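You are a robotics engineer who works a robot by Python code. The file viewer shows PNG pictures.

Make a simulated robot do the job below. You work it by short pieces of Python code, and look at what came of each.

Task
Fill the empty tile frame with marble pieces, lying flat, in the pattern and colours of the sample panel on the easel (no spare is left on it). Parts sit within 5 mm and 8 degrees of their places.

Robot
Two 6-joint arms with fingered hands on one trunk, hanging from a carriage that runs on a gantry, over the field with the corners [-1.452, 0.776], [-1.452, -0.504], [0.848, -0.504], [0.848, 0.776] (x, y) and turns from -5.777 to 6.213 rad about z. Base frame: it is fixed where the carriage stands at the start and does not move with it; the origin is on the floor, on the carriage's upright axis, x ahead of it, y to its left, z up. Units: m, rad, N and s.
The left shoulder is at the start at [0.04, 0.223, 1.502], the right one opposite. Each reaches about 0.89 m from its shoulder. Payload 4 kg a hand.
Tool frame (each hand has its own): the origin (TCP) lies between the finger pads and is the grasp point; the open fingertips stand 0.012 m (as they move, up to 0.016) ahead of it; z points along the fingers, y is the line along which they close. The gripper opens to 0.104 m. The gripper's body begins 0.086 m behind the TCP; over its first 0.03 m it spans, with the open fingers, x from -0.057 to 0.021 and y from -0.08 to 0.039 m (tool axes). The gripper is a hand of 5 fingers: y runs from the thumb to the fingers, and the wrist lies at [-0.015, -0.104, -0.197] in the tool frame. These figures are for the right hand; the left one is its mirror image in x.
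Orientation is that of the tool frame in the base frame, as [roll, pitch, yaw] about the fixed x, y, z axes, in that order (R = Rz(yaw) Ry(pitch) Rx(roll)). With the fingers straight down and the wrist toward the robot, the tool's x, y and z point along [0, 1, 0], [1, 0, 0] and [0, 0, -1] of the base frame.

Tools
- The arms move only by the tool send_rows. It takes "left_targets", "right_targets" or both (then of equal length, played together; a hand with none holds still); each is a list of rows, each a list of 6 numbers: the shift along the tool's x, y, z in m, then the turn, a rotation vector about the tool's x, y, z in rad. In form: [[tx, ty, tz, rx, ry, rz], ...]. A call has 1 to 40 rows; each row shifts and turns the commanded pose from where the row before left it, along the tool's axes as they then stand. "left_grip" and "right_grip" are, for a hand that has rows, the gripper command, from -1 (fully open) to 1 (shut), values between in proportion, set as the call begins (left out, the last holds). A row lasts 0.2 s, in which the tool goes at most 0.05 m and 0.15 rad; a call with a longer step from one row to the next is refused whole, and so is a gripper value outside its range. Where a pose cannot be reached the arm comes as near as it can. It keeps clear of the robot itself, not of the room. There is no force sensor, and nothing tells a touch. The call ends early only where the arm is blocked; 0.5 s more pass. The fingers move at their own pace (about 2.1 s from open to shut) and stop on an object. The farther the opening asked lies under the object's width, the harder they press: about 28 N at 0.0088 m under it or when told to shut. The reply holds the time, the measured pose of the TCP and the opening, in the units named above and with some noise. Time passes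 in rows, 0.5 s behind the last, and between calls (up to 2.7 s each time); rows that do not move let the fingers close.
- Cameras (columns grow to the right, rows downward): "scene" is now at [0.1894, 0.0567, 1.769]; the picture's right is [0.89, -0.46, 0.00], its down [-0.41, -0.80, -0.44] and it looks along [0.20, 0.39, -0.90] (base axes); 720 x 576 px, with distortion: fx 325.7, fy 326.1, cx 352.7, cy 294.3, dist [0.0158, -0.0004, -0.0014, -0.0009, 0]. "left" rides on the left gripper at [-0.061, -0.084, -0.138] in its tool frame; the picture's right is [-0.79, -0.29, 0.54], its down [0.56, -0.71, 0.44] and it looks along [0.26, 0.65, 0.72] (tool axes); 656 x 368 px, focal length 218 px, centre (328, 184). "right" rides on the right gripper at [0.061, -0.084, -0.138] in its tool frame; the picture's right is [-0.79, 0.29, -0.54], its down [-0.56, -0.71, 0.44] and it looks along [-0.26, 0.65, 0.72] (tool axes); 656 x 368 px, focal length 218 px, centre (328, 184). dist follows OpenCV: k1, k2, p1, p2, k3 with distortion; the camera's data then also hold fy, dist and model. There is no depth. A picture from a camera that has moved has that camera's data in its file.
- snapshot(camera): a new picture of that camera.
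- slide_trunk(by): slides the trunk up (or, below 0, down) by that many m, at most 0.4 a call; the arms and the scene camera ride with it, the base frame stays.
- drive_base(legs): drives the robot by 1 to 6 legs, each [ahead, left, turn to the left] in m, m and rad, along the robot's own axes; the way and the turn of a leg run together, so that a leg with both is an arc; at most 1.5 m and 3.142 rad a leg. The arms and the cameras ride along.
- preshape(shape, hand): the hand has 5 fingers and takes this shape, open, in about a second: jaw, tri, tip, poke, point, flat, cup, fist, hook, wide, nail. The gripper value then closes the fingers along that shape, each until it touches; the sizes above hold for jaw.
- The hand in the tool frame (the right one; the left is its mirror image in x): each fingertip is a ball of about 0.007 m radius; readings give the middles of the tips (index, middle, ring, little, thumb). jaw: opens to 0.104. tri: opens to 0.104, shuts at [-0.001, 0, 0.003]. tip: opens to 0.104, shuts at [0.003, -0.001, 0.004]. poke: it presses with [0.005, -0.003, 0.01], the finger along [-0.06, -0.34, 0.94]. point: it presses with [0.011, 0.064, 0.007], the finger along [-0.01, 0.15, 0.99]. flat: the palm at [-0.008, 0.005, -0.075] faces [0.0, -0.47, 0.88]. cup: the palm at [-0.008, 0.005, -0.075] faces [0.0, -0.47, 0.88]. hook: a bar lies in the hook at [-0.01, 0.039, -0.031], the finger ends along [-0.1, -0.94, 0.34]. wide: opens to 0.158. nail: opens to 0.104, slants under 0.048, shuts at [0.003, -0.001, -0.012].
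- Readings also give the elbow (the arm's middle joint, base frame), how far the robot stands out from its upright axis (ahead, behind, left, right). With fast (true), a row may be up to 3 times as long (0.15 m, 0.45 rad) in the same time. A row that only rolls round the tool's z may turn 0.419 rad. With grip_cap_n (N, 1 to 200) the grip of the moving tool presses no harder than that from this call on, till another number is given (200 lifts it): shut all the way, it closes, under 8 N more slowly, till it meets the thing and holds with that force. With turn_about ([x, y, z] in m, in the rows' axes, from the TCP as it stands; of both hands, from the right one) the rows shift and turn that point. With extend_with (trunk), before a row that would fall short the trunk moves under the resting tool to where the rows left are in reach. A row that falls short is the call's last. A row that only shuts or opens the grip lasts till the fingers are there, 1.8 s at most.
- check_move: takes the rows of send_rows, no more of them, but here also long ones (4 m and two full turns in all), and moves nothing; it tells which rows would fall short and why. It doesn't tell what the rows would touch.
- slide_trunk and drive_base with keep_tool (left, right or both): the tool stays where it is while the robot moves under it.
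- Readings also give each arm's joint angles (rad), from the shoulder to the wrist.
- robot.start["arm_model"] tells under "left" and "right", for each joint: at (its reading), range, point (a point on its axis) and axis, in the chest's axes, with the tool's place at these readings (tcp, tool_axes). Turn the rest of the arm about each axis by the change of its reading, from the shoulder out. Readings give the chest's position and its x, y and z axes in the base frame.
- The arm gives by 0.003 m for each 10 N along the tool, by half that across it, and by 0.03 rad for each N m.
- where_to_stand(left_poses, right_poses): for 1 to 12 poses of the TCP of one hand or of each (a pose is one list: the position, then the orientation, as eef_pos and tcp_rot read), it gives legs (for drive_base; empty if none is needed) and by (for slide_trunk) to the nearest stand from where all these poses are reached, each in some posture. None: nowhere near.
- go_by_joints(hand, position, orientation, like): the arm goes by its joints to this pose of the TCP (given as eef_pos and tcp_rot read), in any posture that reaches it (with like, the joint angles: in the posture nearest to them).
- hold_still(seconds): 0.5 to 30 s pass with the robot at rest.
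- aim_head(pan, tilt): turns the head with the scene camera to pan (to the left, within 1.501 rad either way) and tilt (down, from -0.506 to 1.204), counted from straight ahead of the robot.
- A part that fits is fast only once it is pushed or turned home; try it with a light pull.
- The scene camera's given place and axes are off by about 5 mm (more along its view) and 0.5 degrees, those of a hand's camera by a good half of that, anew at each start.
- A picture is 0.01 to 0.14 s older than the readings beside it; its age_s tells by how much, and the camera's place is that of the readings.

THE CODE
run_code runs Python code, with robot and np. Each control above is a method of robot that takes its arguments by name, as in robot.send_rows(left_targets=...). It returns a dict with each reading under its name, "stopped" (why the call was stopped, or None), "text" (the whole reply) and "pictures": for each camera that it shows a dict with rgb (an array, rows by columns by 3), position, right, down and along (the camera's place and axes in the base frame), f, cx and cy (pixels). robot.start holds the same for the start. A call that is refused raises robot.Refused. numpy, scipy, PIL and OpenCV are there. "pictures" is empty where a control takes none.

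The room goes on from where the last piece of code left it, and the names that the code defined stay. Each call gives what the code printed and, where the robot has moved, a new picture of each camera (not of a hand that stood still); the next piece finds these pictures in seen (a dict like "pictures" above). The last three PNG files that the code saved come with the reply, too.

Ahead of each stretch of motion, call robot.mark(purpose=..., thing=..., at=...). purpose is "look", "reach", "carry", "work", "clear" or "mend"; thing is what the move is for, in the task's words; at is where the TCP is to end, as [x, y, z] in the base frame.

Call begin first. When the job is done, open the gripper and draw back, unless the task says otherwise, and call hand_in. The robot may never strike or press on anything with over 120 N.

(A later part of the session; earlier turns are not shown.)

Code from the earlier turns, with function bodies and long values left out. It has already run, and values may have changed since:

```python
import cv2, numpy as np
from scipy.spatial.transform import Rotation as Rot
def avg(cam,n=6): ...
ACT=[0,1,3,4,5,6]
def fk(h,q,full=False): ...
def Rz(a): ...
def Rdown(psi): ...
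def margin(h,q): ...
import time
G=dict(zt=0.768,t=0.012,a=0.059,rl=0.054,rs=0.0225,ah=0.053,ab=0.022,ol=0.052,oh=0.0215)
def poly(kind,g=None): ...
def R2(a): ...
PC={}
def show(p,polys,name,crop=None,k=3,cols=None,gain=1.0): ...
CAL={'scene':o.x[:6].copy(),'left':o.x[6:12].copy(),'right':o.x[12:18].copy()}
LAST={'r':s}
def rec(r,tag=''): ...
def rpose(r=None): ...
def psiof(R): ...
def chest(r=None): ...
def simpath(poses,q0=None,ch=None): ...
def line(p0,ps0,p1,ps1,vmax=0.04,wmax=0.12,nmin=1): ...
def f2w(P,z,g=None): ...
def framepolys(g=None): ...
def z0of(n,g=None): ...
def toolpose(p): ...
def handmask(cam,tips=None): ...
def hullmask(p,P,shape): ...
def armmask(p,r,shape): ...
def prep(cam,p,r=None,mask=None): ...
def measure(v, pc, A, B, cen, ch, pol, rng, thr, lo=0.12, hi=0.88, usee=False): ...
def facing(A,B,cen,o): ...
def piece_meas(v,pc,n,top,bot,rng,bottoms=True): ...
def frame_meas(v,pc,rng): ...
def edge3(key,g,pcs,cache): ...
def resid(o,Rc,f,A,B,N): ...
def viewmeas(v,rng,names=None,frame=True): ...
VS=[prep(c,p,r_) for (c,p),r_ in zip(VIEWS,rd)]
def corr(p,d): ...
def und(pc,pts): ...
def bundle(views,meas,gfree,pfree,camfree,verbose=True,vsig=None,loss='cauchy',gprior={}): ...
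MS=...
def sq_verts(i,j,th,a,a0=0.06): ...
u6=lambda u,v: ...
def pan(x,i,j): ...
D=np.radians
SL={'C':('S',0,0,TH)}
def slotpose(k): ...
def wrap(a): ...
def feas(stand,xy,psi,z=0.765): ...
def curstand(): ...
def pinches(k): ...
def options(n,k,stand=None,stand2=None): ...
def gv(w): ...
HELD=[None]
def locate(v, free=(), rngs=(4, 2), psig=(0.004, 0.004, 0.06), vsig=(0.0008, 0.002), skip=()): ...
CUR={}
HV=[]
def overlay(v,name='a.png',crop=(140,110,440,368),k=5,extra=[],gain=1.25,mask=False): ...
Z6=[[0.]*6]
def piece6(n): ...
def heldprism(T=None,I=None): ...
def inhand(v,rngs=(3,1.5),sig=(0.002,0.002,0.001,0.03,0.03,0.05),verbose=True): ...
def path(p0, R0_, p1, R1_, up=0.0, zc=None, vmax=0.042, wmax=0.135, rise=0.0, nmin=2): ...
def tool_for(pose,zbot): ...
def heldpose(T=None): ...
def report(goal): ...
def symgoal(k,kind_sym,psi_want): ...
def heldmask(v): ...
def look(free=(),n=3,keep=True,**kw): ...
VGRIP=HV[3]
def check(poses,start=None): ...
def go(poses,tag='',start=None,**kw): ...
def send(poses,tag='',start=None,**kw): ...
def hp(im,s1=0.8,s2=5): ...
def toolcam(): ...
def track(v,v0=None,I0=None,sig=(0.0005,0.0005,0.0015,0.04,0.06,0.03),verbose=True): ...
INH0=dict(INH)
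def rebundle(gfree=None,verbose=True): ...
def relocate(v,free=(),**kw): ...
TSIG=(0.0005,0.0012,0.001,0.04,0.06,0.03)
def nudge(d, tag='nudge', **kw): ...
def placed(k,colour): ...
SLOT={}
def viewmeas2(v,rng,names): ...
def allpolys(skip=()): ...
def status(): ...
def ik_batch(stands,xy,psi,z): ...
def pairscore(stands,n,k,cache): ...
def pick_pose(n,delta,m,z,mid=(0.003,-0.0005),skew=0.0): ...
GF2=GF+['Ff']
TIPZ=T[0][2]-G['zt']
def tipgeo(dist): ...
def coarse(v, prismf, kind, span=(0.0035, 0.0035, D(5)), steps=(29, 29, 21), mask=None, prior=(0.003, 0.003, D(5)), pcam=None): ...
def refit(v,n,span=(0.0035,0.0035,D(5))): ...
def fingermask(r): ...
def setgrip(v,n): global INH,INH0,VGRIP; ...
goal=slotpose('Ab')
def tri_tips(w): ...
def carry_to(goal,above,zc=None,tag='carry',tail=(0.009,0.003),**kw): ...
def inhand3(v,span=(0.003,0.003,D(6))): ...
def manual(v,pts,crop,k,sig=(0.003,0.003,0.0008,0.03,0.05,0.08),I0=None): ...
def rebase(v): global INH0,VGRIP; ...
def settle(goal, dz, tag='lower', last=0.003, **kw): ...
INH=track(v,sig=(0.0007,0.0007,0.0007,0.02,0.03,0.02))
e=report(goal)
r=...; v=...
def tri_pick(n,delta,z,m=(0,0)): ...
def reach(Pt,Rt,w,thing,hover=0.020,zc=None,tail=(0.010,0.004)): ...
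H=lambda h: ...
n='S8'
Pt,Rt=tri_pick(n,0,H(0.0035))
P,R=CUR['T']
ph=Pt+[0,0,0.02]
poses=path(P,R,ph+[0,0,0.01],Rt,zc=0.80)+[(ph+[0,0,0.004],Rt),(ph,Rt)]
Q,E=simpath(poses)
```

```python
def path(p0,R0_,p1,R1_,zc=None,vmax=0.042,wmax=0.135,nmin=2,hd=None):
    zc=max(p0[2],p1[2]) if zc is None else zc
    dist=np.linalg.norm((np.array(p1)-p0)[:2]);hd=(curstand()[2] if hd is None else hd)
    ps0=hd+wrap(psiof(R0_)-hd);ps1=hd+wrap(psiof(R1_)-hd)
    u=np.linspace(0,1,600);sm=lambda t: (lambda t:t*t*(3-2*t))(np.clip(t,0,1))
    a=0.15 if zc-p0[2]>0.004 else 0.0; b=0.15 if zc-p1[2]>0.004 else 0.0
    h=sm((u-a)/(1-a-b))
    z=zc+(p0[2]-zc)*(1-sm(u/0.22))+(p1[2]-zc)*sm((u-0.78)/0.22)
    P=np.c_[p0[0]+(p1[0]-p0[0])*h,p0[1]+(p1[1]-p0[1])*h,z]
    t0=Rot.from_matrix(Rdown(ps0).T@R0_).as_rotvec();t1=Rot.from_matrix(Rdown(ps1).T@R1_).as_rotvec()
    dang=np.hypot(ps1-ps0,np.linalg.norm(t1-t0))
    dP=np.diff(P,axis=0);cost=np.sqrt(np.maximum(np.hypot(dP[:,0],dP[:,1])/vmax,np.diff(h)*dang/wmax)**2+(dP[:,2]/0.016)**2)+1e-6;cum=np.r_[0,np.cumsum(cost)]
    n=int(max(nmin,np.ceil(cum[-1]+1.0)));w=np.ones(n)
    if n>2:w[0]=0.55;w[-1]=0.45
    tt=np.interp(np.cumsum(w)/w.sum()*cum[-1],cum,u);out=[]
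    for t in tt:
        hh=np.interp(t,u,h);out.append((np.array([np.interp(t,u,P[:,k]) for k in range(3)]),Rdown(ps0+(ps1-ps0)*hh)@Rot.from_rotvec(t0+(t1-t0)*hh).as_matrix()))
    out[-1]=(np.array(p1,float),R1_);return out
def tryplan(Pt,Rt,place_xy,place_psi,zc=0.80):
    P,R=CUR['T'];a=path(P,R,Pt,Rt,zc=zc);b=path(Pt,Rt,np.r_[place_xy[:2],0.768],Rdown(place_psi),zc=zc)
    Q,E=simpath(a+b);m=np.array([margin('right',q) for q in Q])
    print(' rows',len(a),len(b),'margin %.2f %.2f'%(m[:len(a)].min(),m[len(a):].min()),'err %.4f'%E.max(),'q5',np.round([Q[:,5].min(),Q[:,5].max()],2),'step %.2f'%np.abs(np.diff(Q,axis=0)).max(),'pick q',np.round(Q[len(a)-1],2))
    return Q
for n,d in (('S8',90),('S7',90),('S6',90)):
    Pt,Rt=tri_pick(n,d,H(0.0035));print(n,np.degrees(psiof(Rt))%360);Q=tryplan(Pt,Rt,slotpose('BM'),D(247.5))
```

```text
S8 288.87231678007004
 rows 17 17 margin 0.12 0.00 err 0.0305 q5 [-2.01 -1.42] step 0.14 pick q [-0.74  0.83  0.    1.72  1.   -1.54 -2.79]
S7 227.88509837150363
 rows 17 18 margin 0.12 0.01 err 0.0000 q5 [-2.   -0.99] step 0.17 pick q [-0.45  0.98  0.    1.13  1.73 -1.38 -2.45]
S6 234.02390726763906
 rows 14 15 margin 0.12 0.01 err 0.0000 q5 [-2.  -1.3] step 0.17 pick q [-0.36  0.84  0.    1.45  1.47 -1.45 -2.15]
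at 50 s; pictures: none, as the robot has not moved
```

```python
def path(p0,R0_,p1,R1_,zc=None,vmax=0.042,wmax=0.135,nmin=2,hd=None,turn=(0,1),bulge=(0,0)):
    zc=max(p0[2],p1[2]) if zc is None else zc
    hd=(curstand()[2] if hd is None else hd)
    ps0=hd+wrap(psiof(R0_)-hd);ps1=hd+wrap(psiof(R1_)-hd)
    u=np.linspace(0,1,600);sm=lambda t: (lambda t:t*t*(3-2*t))(np.clip(t,0,1))
    a=0.15 if zc-p0[2]>0.004 else 0.0; b=0.15 if zc-p1[2]>0.004 else 0.0
    h=sm((u-a)/(1-a-b));hr=np.clip((h-turn[0])/(turn[1]-turn[0]),0,1)
    z=zc+(p0[2]-zc)*(1-sm(u/0.22))+(p1[2]-zc)*sm((u-0.78)/0.22);bl=4*h*(1-h)
    P=np.c_[p0[0]+(p1[0]-p0[0])*h+bl*bulge[0],p0[1]+(p1[1]-p0[1])*h+bl*bulge[1],z]
    t0=Rot.from_matrix(Rdown(ps0).T@R0_).as_rotvec();t1=Rot.from_matrix(Rdown(ps1).T@R1_).as_rotvec()
    dang=np.hypot(ps1-ps0,np.linalg.norm(t1-t0))
    dP=np.diff(P,axis=0);cost=np.sqrt(np.maximum(np.hypot(dP[:,0],dP[:,1])/vmax,np.diff(hr)*dang/wmax)**2+(dP[:,2]/0.016)**2)+1e-6;cum=np.r_[0,np.cumsum(cost)]
    n=int(max(nmin,np.ceil(cum[-1]+1.0)));w=np.ones(n)
    if n>2:w[0]=0.55;w[-1]=0.45
    tt=np.interp(np.cumsum(w)/w.sum()*cum[-1],cum,u);out=[]
    for t in tt:
        hh=np.interp(t,u,hr);out.append((np.array([np.interp(t,u,P[:,k]) for k in range(3)]),Rdown(ps0+(ps1-ps0)*hh)@Rot.from_rotvec(t0+(t1-t0)*hh).as_matrix()))
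    out[-1]=(np.array(p1,float),R1_);return out
def tryplan(Pt,Rt,place_xy,place_psi,zc=0.79,ka={},kb={}):
    P,R=CUR['T'];a=path(P,R,Pt,Rt,zc=max(zc,0.795),**ka);b=path(Pt,Rt,np.r_[place_xy[:2],0.768],Rdown(place_psi),zc=zc,**kb)
    Q,E=simpath(a+b);m=np.array([margin('right',q) for q in Q])
    print(' rows',len(a),len(b),'margin %.2f %.2f'%(m[:len(a)].min(),m[len(a):].min()),'err %.4f'%E.max(),'q5',np.round([Q[:,5].min(),Q[:,5].max()],2),'step %.2f'%np.abs(np.diff(Q,axis=0)).max(),'pick q',np.round(Q[len(a)-1],2))
    return Q
Pt,Rt=tri_pick('S8',90,H(0.0035))
Q=tryplan(Pt,Rt,slotpose('BM'),D(247.5),kb=dict(turn=(0,0.5)));print(np.round(Q[-17:,[1,5]].T,2))
```

```text
rows 17 16 margin 0.13 0.02 err 0.0000 q5 [-1.98 -1.43] step 0.14 pick q [-0.74  0.83  0.    1.72  1.   -1.54 -2.79]
[[ 0.83  0.86  0.95  0.94  0.88  0.8   0.72  0.64  0.55  0.42  0.28  0.16  0.05 -0.04 -0.12 -0.13 -0.13]
 [-1.54 -1.52 -1.48 -1.5  -1.57 -1.63 -1.67 -1.69 -1.71 -1.8  -1.89 -1.95 -1.98 -1.98 -1.96 -1.92 -1.89]]
at 50 s; pictures: none, as the robot has not moved
```

```python
def reach(Pt,Rt,w,thing,hover=0.020,zc=0.797,tail=(0.010,0.004),**kw):
    P,R=CUR['T'];ph=Pt+[0,0,hover];zc=max(zc,P[2],ph[2]+tail[0])
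    poses=path(P,R,ph+[0,0,tail[0]],Rt,zc=zc,**kw)+[(ph+[0,0,d],Rt) for d in tail[1:]]+[(ph,Rt)]
    Q,E=simpath(poses);print(' sim margin %.2f'%min(margin('right',q) for q in Q),'q5',np.round([Q[:,5].min(),Q[:,5].max()],2),'max step %.2f'%np.abs(np.diff(Q,axis=0)).max())
    c=check(poses)
    if not c['text'].startswith('every row is in reach'): raise RuntimeError(c['text'])
    robot.mark(purpose='reach',thing=thing,at=[float(x) for x in Pt])
    return go(poses,'reach',right_grip=gv(w))
# the fingers are free to spread here: nothing stands beside them
n='S8';r=reach(Pt,Rt,0.074,'white square marble piece')
v=look([n]);overlay(v,crop=(200,130,400,330),k=5)
Sv=prep('scene',avg('scene',4),LAST['r']);show(corr(Sv['p'],CAL['scene']),allpolys(),'b.png',(300,280,440,410),8)
```

```text
sim margin 0.13 q5 [-1.56 -1.42] max step 0.14
reach rows 17 t 53.8 aim [1039.15  130.71  779.29] psi -71.13 w 0.074 
 view corr [-1.  -1.4 -0.9  1.  -0.7  1.2] edges 6 med px 0.11
   S8 moved mm/deg [-0.7  -0.52 -0.14] sd [0.35 0.32 0.28] edges 3
 tool [1038.26  132.51  779.99] psi -71.25 tilt [-4.2 -6.8]
scene pos sd [0. 0. 0.] along sd [0. 0. 0.] t None
at 54 s; pictures: scene, right, a.png, b.png
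```

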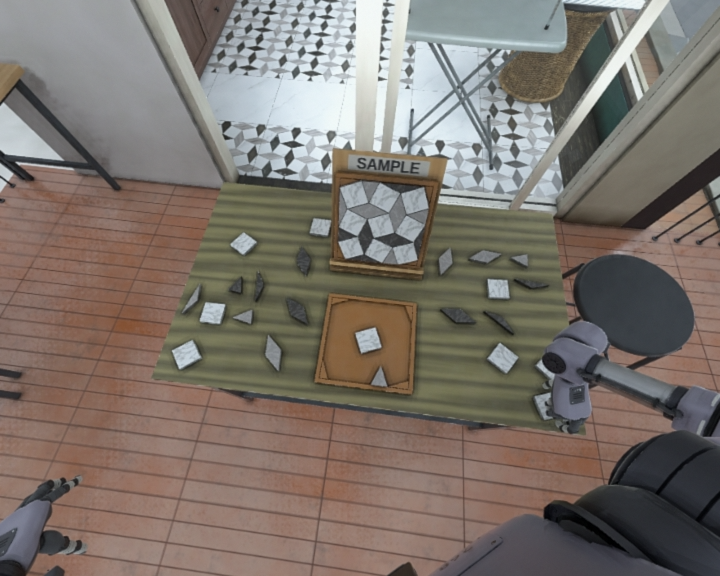

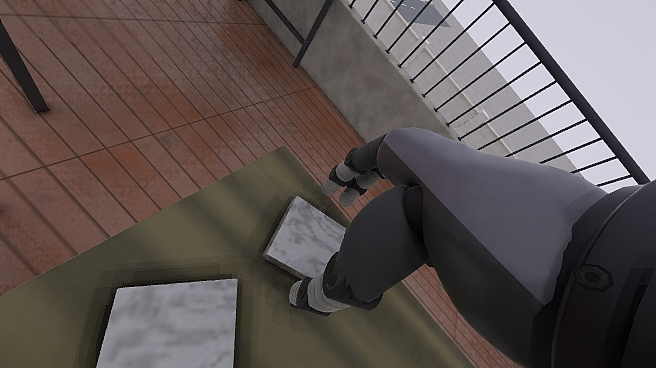

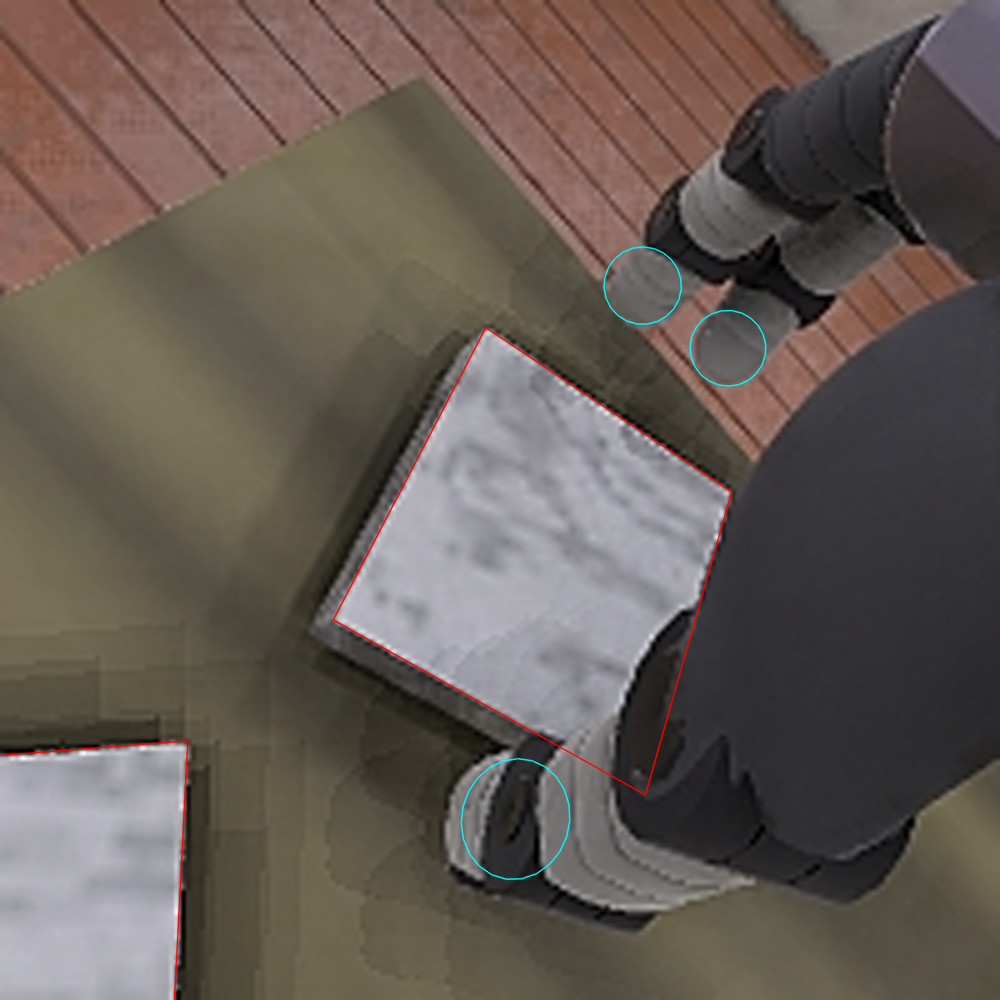

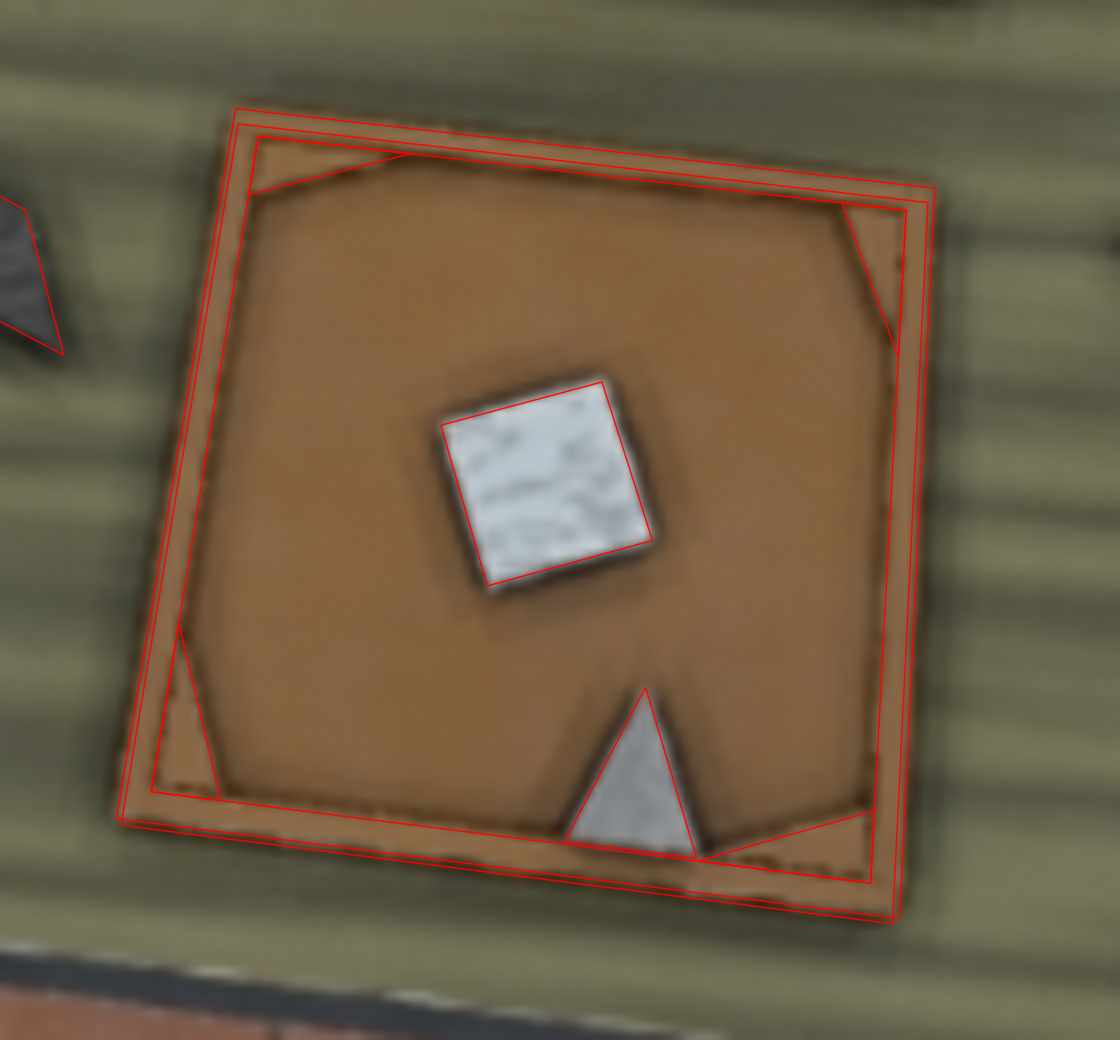

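```python
def descend(Pt,Rt,n,**kw):
    P,R=CUR['T'];dz=P[2]-Pt[2]
    r=go([(Pt+[0,0,dz*0.55],Rt),(Pt+[0,0,dz*0.18],Rt),(Pt,Rt)],'down',**kw)
    v=look([n],rngs=(2,1),psig=(0.0003,0.0003,0.005));P,R=CUR['T'];print(' off aim',np.round((P-Pt)*1000,2),'tips over table %.1f'%((P[2]-H(0))*1000));return v
def close(n,cap=10,span=(0.004,0.004,D(6)),extra=2):
    global KEEP
    KEEP=PC[n].copy()
    r=rec(robot.send_rows(right_targets=Z6*1,right_grip=1.0,grip_cap_n=cap),'close');print('close',r['clock'],r['right_grip_width'],np.array(r['right_fingertips'])[[0,1,4]].tolist())
    v=look(skip=[n]);v['bad']=[n];refit(v,n,span);setgrip(v,n);CUR['T']=toolpose(v['p']);print(' pushed by',np.round((PC[n]-KEEP)*[1e3,1e3,57.3],2));PC[n]=KEEP
    return v
Pt,Rt=tri_pick(n,90,H(0.0036))
v=descend(Pt,Rt,n)
if abs(CUR['T'][0][2]-Pt[2])<0.0013:
    v=close(n);overlay(v,crop=(250,170,380,310),k=8,extra=heldprism(),gain=1.5)
```

```text
down rows 3 t 54.8 aim [1038.45  130.19  759.39] psi -71.26 w 0.074 
 view corr [-0.  -0.7 -0.8  0.1  0.6  1.1] edges 6 med px 0.06
   S8 moved mm/deg [ 0.18 -0.02  0.07] sd [0.22 0.22 0.19] edges 3
 tool [1038.88  129.46  759.85] psi -71.17 tilt [3.8 1.8]
 off aim [ 0.43 -0.73  0.45] tips over table 4.1
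close 56.5 0.0515 [[0.0085, 0.0316, 0.004], [-0.0103, 0.0322, 0.0041], [-0.0005, -0.0354, 0.0039]]
 view corr [-0.3 -0.6 -0.4  0.2 -0.4  0.4] edges 3 med px 0.29
 tool [1039.59  129.24  759.67] psi -71.09 tilt [5.4 2.4]
  coarse S8 [0.29 0.29 0.  ] score 10.1 5
 view corr [-0.1 -0.7 -0.7  0.8  0.3  0.5] edges 5 med px 0.08
   S8 moved mm/deg [-0.16 -0.35  0.06] sd [0.36 0.34 0.27] edges 3
 in hand [-0.73 -1.51  3.88] yaw -179.95
 pushed by [ 0.13 -0.06  0.06]
at 56 s; pictures: scene, right, a.png
```

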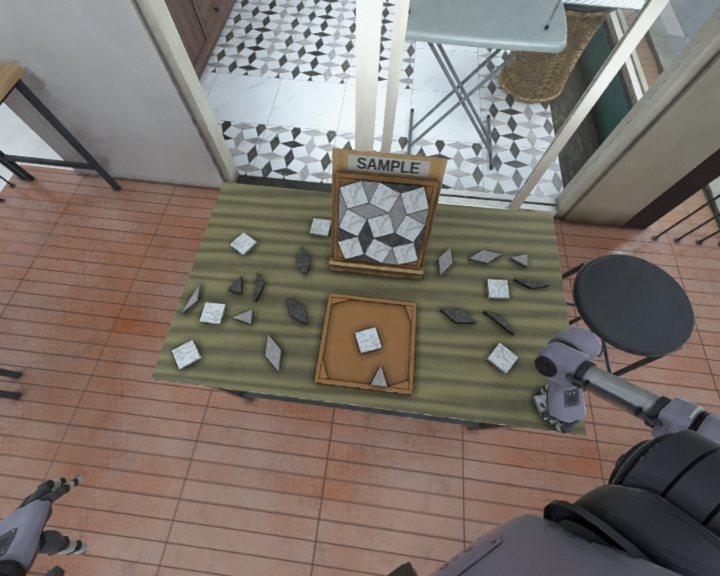

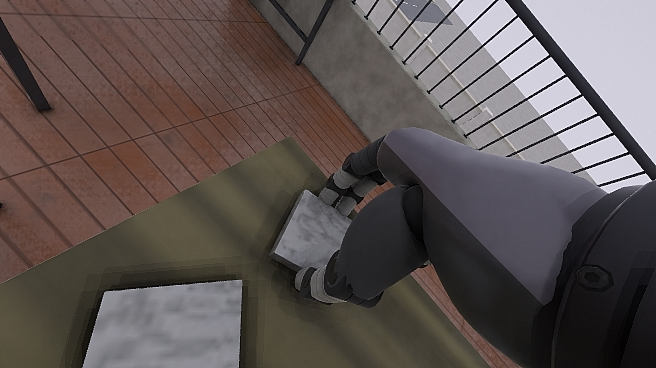

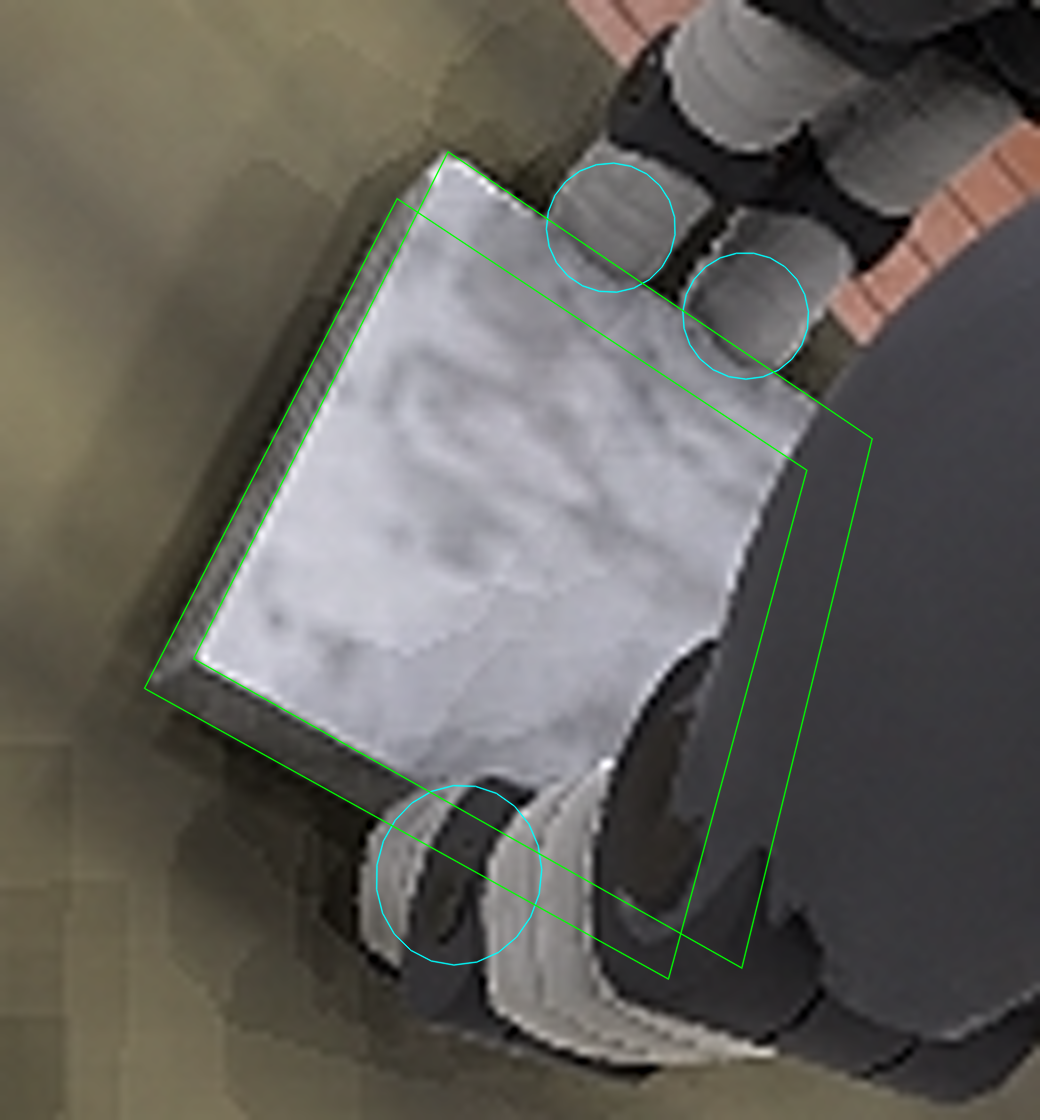

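```python
goal=symgoal('BM',[0,90,180,270],D(247.5))
robot.mark(purpose='carry',thing='white square marble piece',at=[*map(float,goal[:2]),0.768])
P,R=CUR['T']
r=go([(P+[0,0,0.004],R),(P+[0,0,0.012],R)],'lift')
v=look();INH=track(v,sig=TSIG)
def carry_to(goal,above,zc=None,tag='carry',tail=(0.006,0.002),**kw):
    Pt,Rt=tool_for(goal,G['Ff']+above);P,R=CUR['T']
    zc=zc or max(P[2],Pt[2]+tail[0]+0.002,tool_for(goal,G['Ff']+G['t']+0.012)[0][2])
    poses=path(P,R,Pt+[0,0,tail[0]],Rt,zc=zc,**kw)+[(Pt+[0,0,d],Rt) for d in tail[1:]]+[(Pt,Rt)]
    Q,E=simpath(poses);print(' sim margin %.2f'%min(margin('right',q) for q in Q),'q5',np.round([Q[:,5].min(),Q[:,5].max()],2),'max step %.2f'%np.abs(np.diff(Q,axis=0)).max())
    return go(poses,tag)
if np.linalg.norm(INH['p']-INH0['p'])<0.0015 and r['right_grip_width']>0.049:
    Pt,Rt=tool_for(goal,0);INH=dict(p=INH['p'],R=INH0['R'])
    r=carry_to(goal,0.0155,turn=(0,0.5))
    v=look(['SW_C','AG_Ab'],rngs=(3,1.5),psig=(0.0005,0.0005,0.01));INH=track(v,sig=TSIG);report(goal);status();overlay(v,crop=(140,100,440,368),k=5,extra=heldprism(),gain=1.5)
```

```text
lift rows 2 t 57.4 aim [1039.5   129.2   772.15] psi -71.09 w 0.0514 
 view corr [ 0.  -1.   0.3  0.8  0.2  0.5] edges 3 med px 0.20
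 tool [1038.98  129.43  771.69] psi -71.17 tilt [4.8 4.7]
 slip [ 0.05 -0.43 -0.2   0.16 -0.19 -0.08] sd [0.06 0.09 0.16 0.14 0.13 0.05] rms 0.12 n 3002 px shift [-0.13  0.39]
 sim margin 0.02 q5 [-1.99 -1.47] max step 0.14
carry rows 16 t 61.0 aim [562.83 162.03 782.48] psi -112.44 w 0.0513 
 view corr [-0.4 -1.  -0.4  0.4 -0.8  1.5] edges 14 med px 0.06
   SW_C moved mm/deg [ 0.01 -0.01 -0.17] sd [0.22 0.24 0.22] edges 4
   AG_Ab moved mm/deg [ 0.25 -0.42 -0.03] sd [0.26 0.16 0.25] edges 4
 tool [562.1  160.33 780.32] psi -112.01 tilt [ 5.7 -7.2]
 slip [ 0.07 -0.43  0.2  -0.11 -0.35 -0.09] sd [0.12 0.19 0.33 0.3  0.3  0.12] rms 0.26 n 3002 px shift [-0.42  0.53]
 held piece off goal mm/deg [-0.71 -1.72  0.52] above floor 12.9 tilt deg [0.33 0.25]
   SW_C [-0.49  0.3  -0.08]
   AG_Ab [ 0.68 -1.48 -0.18]
at 61 s; pictures: scene, right, a.png
```

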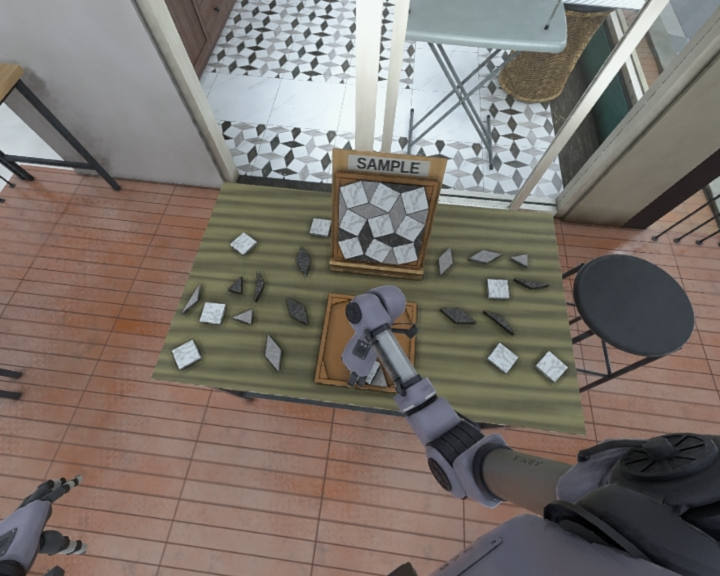

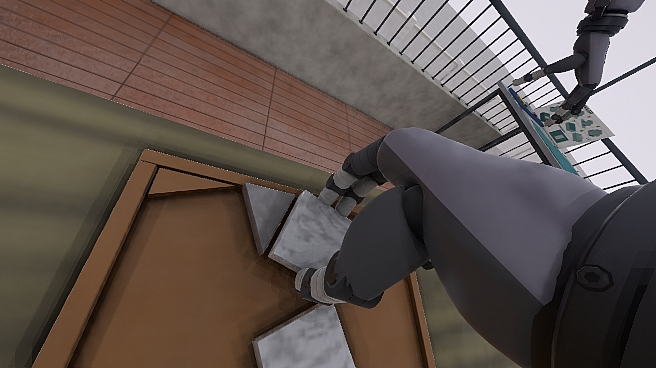

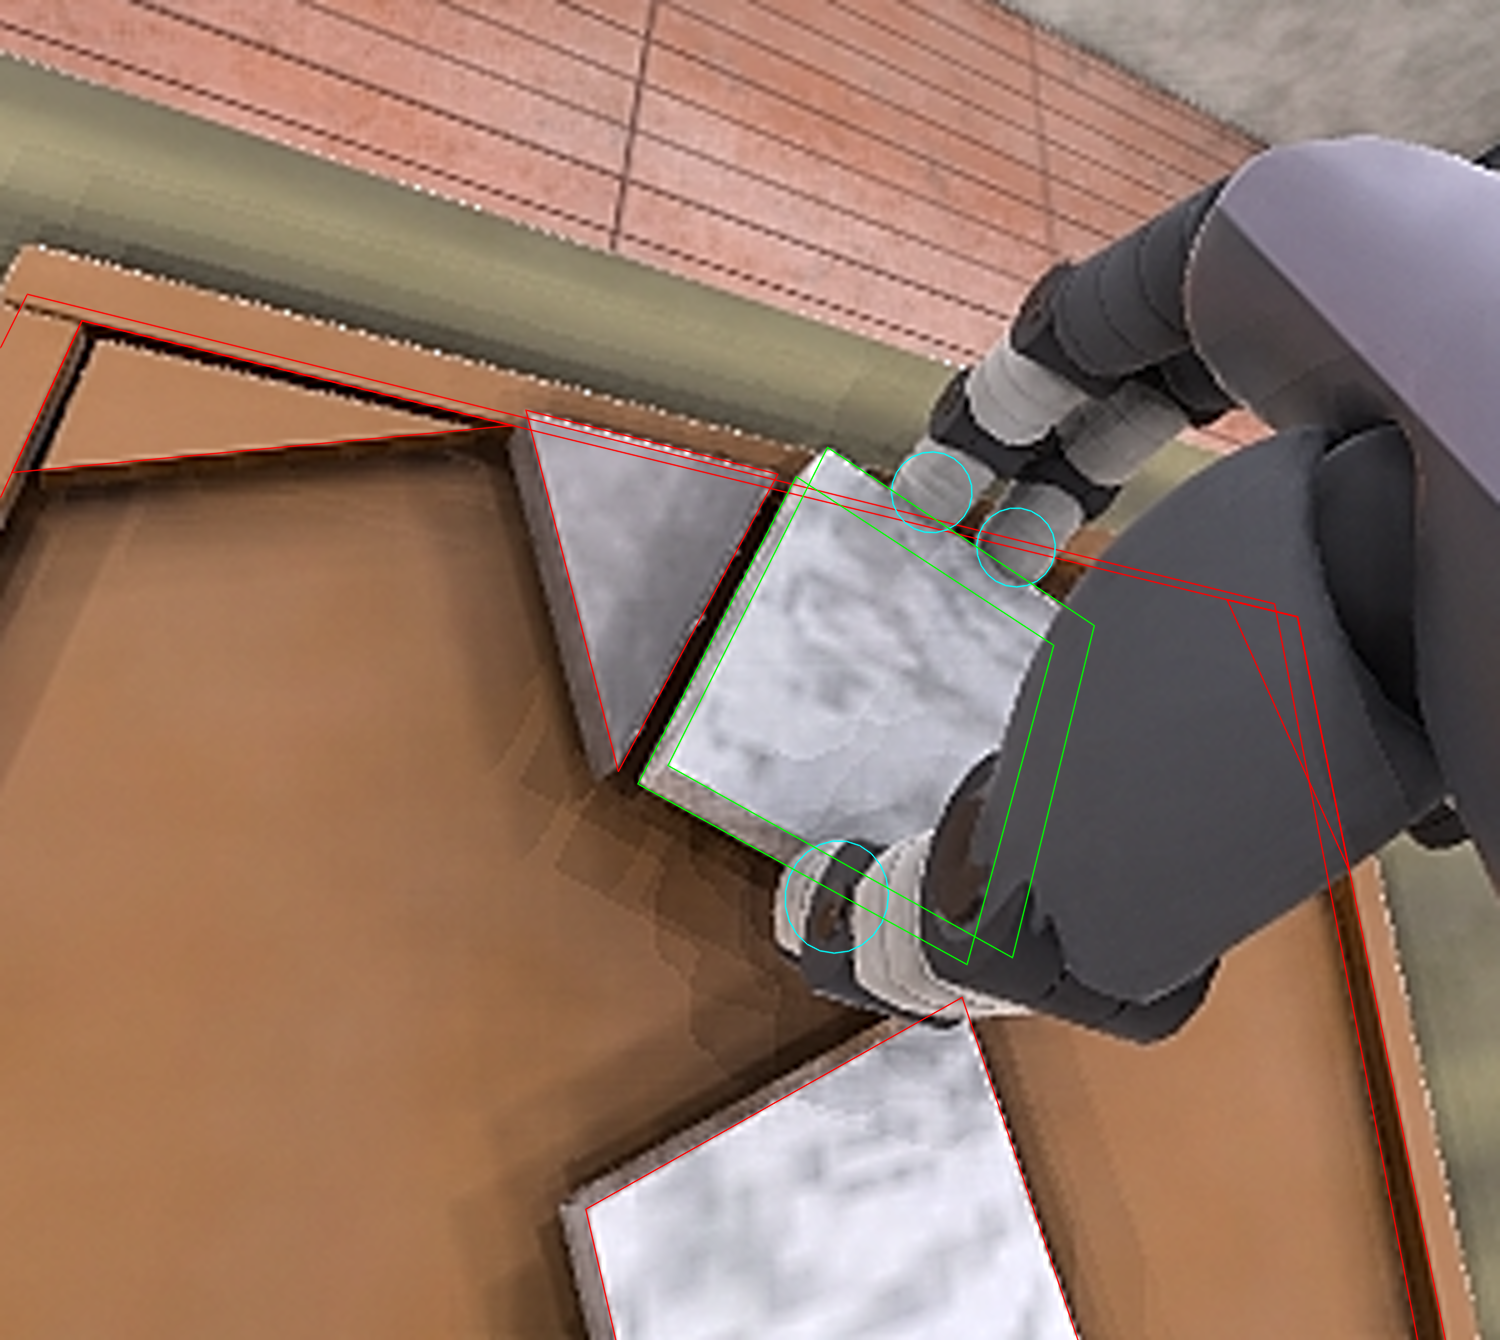

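```python
def rebundle(verbose=False,extra={}):
    views=VS+[dict(v,p=v['raw']) for v in HV if v.get('use',True)];meas=MS+[[m for m in v['ms'] if m[0] not in v.get('bad',())] for v in HV if v.get('use',True)]
    names=sorted({m[0] for ms in meas for m in ms}-{'F'})
    E_,sd=bundle(views,meas,GF2,names,['scene','left','right'],vsig=(0.0007,0.0015),verbose=verbose,gprior=dict({'zt':(0.744,0.002)},**extra))
    print({k:round(float(G[k])*1000,2) for k in GF2},np.round(CAL['right']*1000,2),'sd Ff %.2f'%(sd[len(GF2)-1]*1000))
t=time.time();rebundle();print(time.time()-t);status()
def world_poly(kind,pose): return poly(kind)@R2(pose[2]).T+pose[:2]
def pdist(A,B):
    def sat(A,B):
        t=np.roll(A,-1,0)-A;n=np.c_[t[:,1],-t[:,0]];n/=np.linalg.norm(n,axis=1)[:,None]
        return max(((B-a)@m).min() for a,m in zip(A,n))
    s_=max(sat(A,B),sat(B,A))
    if s_<=0:return s_
    def pe(A,B):
        t=np.roll(A,-1,0)-A;u=np.clip(((B[:,None]-A[None])*t[None]).sum(2)/(t*t).sum(1),0,1)
        return np.linalg.norm(B[:,None]-A[None]-u[...,None]*t[None],axis=2).min()
    return min(pe(A,B),pe(B,A))
def gaps(kind,pose,skip=(),lim=0.008):
    A=world_poly(kind,pose);out={}
    for n in SLOT:
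        if n in skip: continue
        d=pdist(A,world_poly(n[0],PC[n]))
        if d<lim:out[SLOT[n]]=d
    L=(A-[G['fx'],G['fy']])@R2(G['fa']);d=G['Fi']-np.abs(L).max()
    if d<lim:out['rim']=d
    for T in framepolys()[3:]:
        d=pdist(A,T[:,:2])
        if d<lim:out['fill']=d
    return out
def pg(g): return {k:round(float(d)*1000,1) for k,d in g.items()}
T=relocate(HV[1]);TIPZ=T[0][2]-G['zt'];print('tip reach',TIPZ)
CUR['T']=relocate(v);goal=symgoal('BM',[0,90,180,270],D(247.5));report(goal)
print('now',pg(gaps('S',heldpose()[0])),'at goal',pg(gaps('S',goal)))
```

```text
{'zt': 744.25, 't': 11.98, 'a': 58.15, 'rl': 53.1, 'rs': 21.79, 'ah': 52.92, 'ab': 21.38, 'ol': 52.54, 'oh': 21.22, 'fx': 562.59, 'fy': 242.26, 'fa': 0.07, 'Fo': 127.9, 'Fi': 117.89, 'Fz': 758.12, 'cl': 55.68, 'cs': 22.93, 'Ff': 751.54} [   0.6    -2.38    1.23    3.38   -5.46   -1.93    0.87 -245.3  -459.02   -0.48] sd Ff 1.35
15.406441926956177
   SW_C [-0.26  0.28  0.21]
   AG_Ab [ 0.8  -1.23 -0.3 ]
 view corr [ 0.5  0.1 -0.2  0.2  0.6  0.2] edges 20 med px 0.10
tip reach 0.01167739975420301
 view corr [-0.  -0.8 -0.6  0.3 -0.3  2.1] edges 14 med px 0.07
 held piece off goal mm/deg [-0.64 -1.28  0.48] above floor 13.0 tilt deg [0.33 0.28]
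now {'C': 4.1, 'Ab': 3.1, 'rim': 0.4} at goal {'C': 2.6, 'Ab': 3.0, 'rim': 1.5}
at 61 s; pictures: none, as the robot has not moved
```

```python
def nbrs(k,lim=0.012):
    A=world_poly(SL[k][0],slotpose(k));return [n for n in SLOT if pdist(A,world_poly(n[0],PC[n]))<lim]
def inspect(goal,k,psig=(0.0004,0.0004,0.008),pic=True,tsig=None,crop=(190,130,400,340),kk=5):
    global INH
    v=look(nbrs(k),rngs=(2.5,1.2),psig=psig);INH=track(v,sig=tsig or TSIG);e=report(goal);print(' gaps',pg(gaps(HELD[0][0],heldpose()[0])),'tips over rim %.1f'%((CUR['T'][0][2]-TIPZ-G['Fz'])*1000))
    if pic:overlay(v,crop=crop,k=kk,extra=heldprism(),gain=1.5)
    return v,e
r=settle(goal+[0,-0.0001,0],G['Fz']+TIPZ+0.0005-CUR['T'][0][2],last=0.006)
v,e=inspect(goal,'BM')
```

```text
lower rows 2 t 61.8 aim [562.44 161.76 770.29] psi -112.53 w 0.0513 
 view corr [-0.1  0.2  0.5  0.2  0.2 -0.2] edges 13 med px 0.05
   SW_C moved mm/deg [ 0.01 -0.   -0.28] sd [0.2  0.24 0.22] edges 4
   AG_Ab moved mm/deg [-0.11  0.03  0.29] sd [0.25 0.15 0.24] edges 3
 tool [563.66 161.93 770.35] psi -112.89 tilt [ 5.4 -5.5]
 slip [ 0.1  -0.49  0.08 -0.05 -0.48 -0.1 ] sd [0.12 0.19 0.34 0.31 0.31 0.13] rms 0.26 n 2969 px shift [-0.41  0.55]
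 held piece off goal mm/deg [ 1.28  0.13 -0.34] above floor 2.9 tilt deg [0.43 0.03]
 gaps {'C': 3.0, 'Ab': 1.4, 'rim': 1.5} tips over rim 0.6
at 62 s; pictures: scene, right, a.png
```

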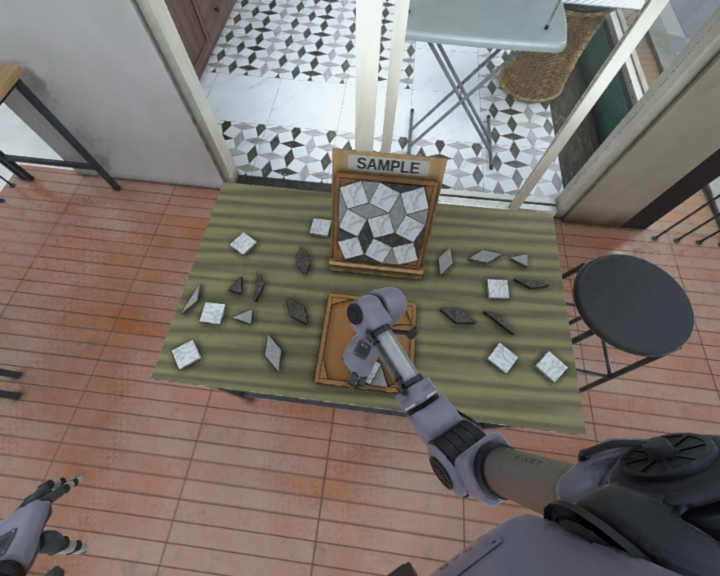

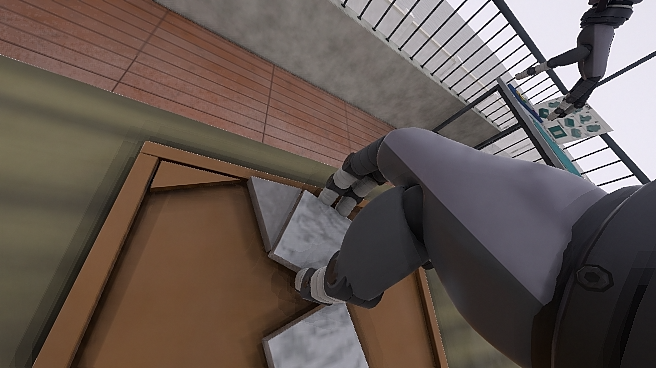

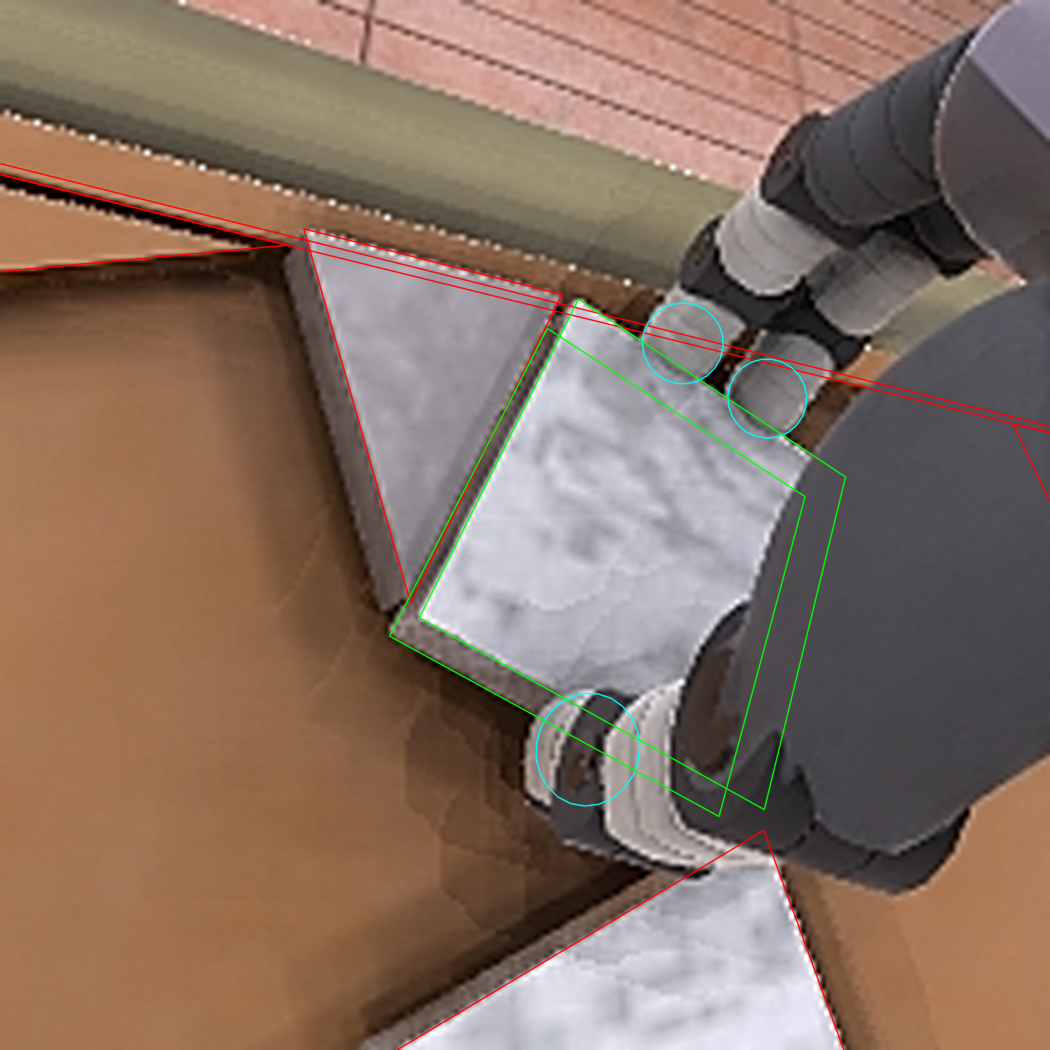

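```python
def release(k,colour,w,thing):
    robot.mark(purpose='clear',thing=thing,at=[*map(float,CUR['T'][0][:2]),0.80])
    r=rec(robot.send_rows(right_targets=Z6,right_grip=gv(w)),'open');print('open',r['clock'],r['right_grip_width'],np.array(r['right_fingertips'])[[0,1,4]].tolist())
    n=placed(k,colour);v=look(skip=[n]);refit(v,n,(0.0025,0.0025,D(4)));CUR['T']=toolpose(v['p']);status();print(' gaps',pg(gaps(n[0],PC[n],skip=[n])));return v
g2=goal+[0.0002,-0.0005,0]
r=settle(g2,-0.0001,'ease');v,e=inspect(goal,'BM',pic=False)
if np.hypot(e[0]-0.0002,e[1]+0.0005)<0.0008:
    v=release('BM','W',0.067,'white square marble piece')
overlay(v,crop=(190,130,400,340),k=5,gain=1.5)
```

```text
ease rows 1 t 62.4 aim [562.59 161.3  770.25] psi -112.55 w 0.0512 
 view corr [ 0.3  0.5  1.2 -0.1 -0.4  0.7] edges 13 med px 0.05
   SW_C moved mm/deg [ 0.17 -0.01 -0.08] sd [0.2  0.24 0.21] edges 4
   AG_Ab moved mm/deg [ 0.14 -0.01  0.12] sd [0.25 0.15 0.24] edges 3
 tool [562.13 160.28 770.83] psi -112.37 tilt [ 3.8 -7. ]
 slip [ 0.31 -0.47  0.13 -0.07 -0.47  0.4 ] sd [0.13 0.2  0.35 0.32 0.31 0.13] rms 0.26 n 2969 px shift [-0.62  0.32]
 held piece off goal mm/deg [-0.08 -1.64 -0.33] above floor 3.3 tilt deg [0.53 0.14]
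 gaps {'C': 4.3, 'Ab': 2.1, 'rim': -0.2} tips over rim 1.0
at 62 s; pictures: scene, a.png
```

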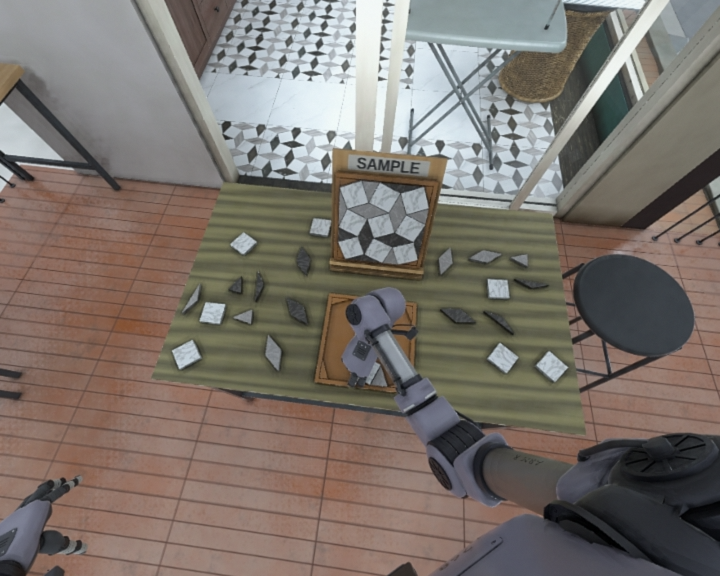

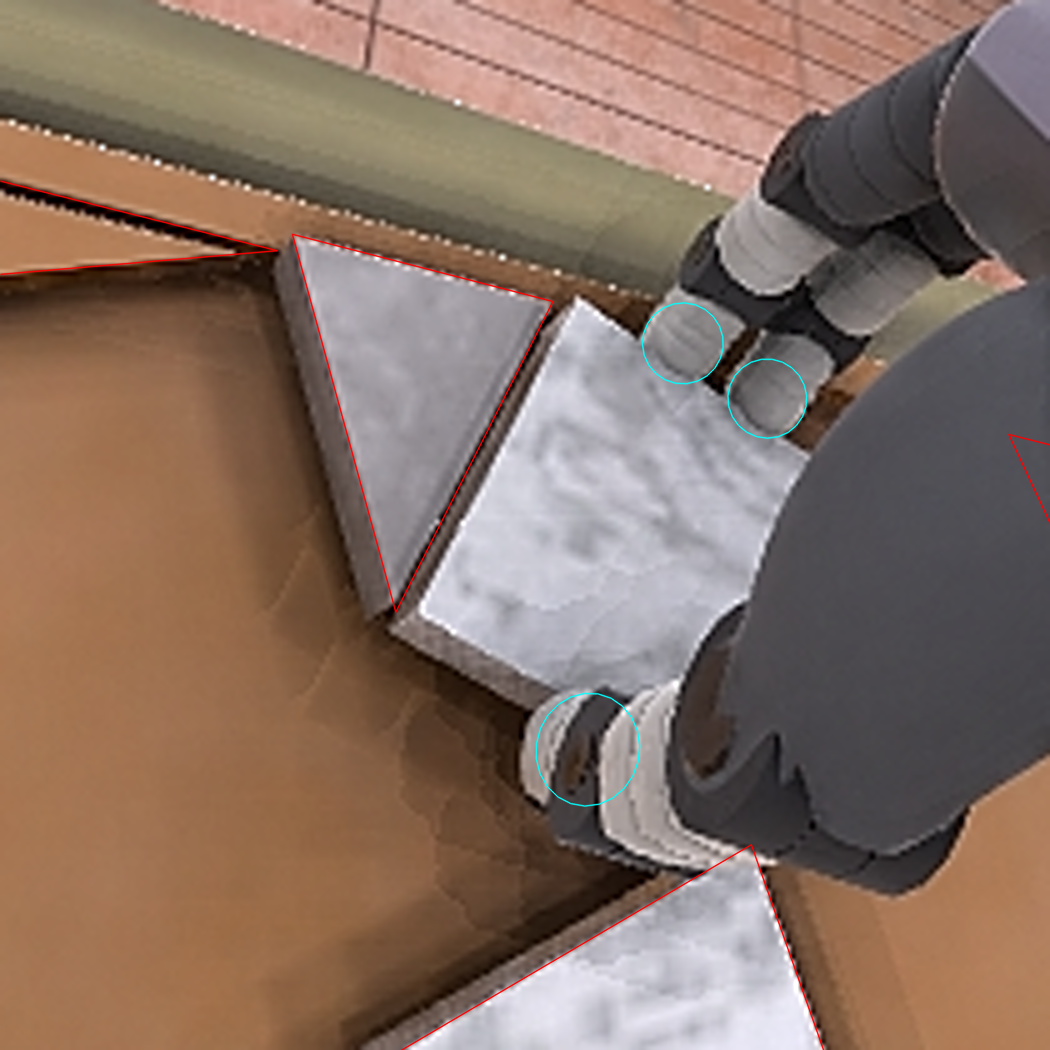

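```python
for vv in HV[-14:]:
    Pg,Rg=toolpose(vv['raw']);Pv,Rv=toolpose(vv['p']);Pr,Rr=rpose(vv['r']);c,Cx=chest(vv['r']);q=np.array(vv['r']['right_joint angles']);pf,Rf=fk('right',q)
    print(vv['r']['clock'],'vis',np.round(Pv*1000,1),'cam-vis',np.round((Pg-Pv)*1000,1),'read-vis',np.round((Pr-Pv)*1000,1),'fk-vis',np.round((Cx@pf+c-Pv)*1000,1),'chest',c,q[ACT])
```

```text
41.0 vis [716.4 234.8 758.2] cam-vis [-0.3 -0.  -0. ] read-vis [0.1 0.  0.5] fk-vis [ 0.5 -1.   1.1] chest [ 0.6513 -0.1989  1.3623] [-0.471  0.012  1.798 -0.307 -0.742  0.531]
42.1 vis [716.6 234.9 758.3] cam-vis [-0.5 -0.1  0. ] read-vis [ 0.1 -0.   0.6] fk-vis [ 0.1 -0.8  1.5] chest [ 0.6513 -0.1988  1.3623] [-0.471  0.012  1.799 -0.307 -0.742  0.531]
43.2 vis [717.9 234.5 780.4] cam-vis [-0.2  0.2  0.5] read-vis [ 0.2  0.3 -0.3] fk-vis [ 0.6 -0.3  1.6] chest [ 0.6513 -0.1989  1.3623] [-0.49   0.016  1.887 -0.286 -0.808  0.504]
46.9 vis [596.4 137.6 776.8] cam-vis [0.4 0.3 0.9] read-vis [1.7 0.1 2.3] fk-vis [ 1.6 -1.4  1.9] chest [ 0.6513 -0.1989  1.3623] [-0.271 -0.054  1.906  0.572 -1.473 -1.332]
47.7 vis [598.9 136.8 770.2] cam-vis [-0.1  0.6  0.6] read-vis [ 1.2 -1.2  1.5] fk-vis [ 1.8 -1.2  1.8] chest [ 0.6513 -0.1988  1.3623] [-0.291 -0.052  1.899  0.567 -1.417 -1.299]
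48.4 vis [598.3 134.8 770.8] cam-vis [ 0.1 -1.3  1. ] read-vis [1.9 0.1 2.3] fk-vis [ 1.5 -0.5  2.1] chest [ 0.6513 -0.1987  1.3623] [-0.297 -0.059  1.906  0.559 -1.412 -1.295]
50.0 vis [598.3 134.  771.2] cam-vis [ 0.  -1.   0.5] read-vis [1.9 0.4 1.9] fk-vis [ 1.8 -0.3  1.6] chest [ 0.6513 -0.1989  1.3623] [-0.297 -0.059  1.906  0.559 -1.414 -1.295]
53.8 vis [1038.3  132.5  780. ] cam-vis [-2.  -0.5 -0.6] read-vis [-0.9 -0.3 -0.9] fk-vis [ 0.7 -0.7 -0.2] chest [ 0.6513 -0.1989  1.3623] [-0.812  0.929  1.801  1.091 -1.492 -2.728]
54.8 vis [1038.9  129.5  759.8] cam-vis [-0.5 -0.2 -0.9] read-vis [-1.   0.1 -0.4] fk-vis [ 0.1 -0.1  0.1] chest [ 0.6512 -0.199   1.3623] [-0.747  0.829  1.733  0.997 -1.534 -2.779]
56.5 vis [1039.5  129.2  760.2] cam-vis [-0.7 -0.1 -0.8] read-vis [-1.1  0.2 -0.4] fk-vis [ 0.3 -0.5  0.3] chest [ 0.6514 -0.199   1.3623] [-0.749  0.829  1.735  0.995 -1.536 -2.779]
57.4 vis [1039.   129.4  771.7] cam-vis [-0.8  0.8 -0.3] read-vis [ 0.4 -0.6 -0.1] fk-vis [ 0.7 -0.6  0.7] chest [ 0.6512 -0.1989  1.3623] [-0.796  0.887  1.785  1.042 -1.506 -2.737]
61.0 vis [561.8 160.6 780.6] cam-vis [-0.6  0.5 -0.7] read-vis [0.8 0.5 0.5] fk-vis [ 2.  -0.5  1.1] chest [ 0.6513 -0.1989  1.3623] [ 0.084 -0.14   1.543  0.442 -1.946 -1.99 ]
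61.8 vis [563.7 161.9 770.3] cam-vis [0.3 0.1 0.4] read-vis [ 1.1 -0.9  0.5] fk-vis [ 1.3 -0.2  1.3] chest [ 0.6514 -0.1989  1.3623] [ 0.086 -0.129  1.51   0.452 -1.909 -1.993]
62.4 vis [562.1 160.3 770.8] cam-vis [0.9 0.1 1. ] read-vis [-0.5 -0.2  0.7] fk-vis [ 1.5 -0.7  1.4] chest [ 0.6512 -0.199   1.3623] [ 0.086 -0.136  1.51   0.443 -1.915 -2.   ]
at 62 s; pictures: none, as the robot has not moved
```

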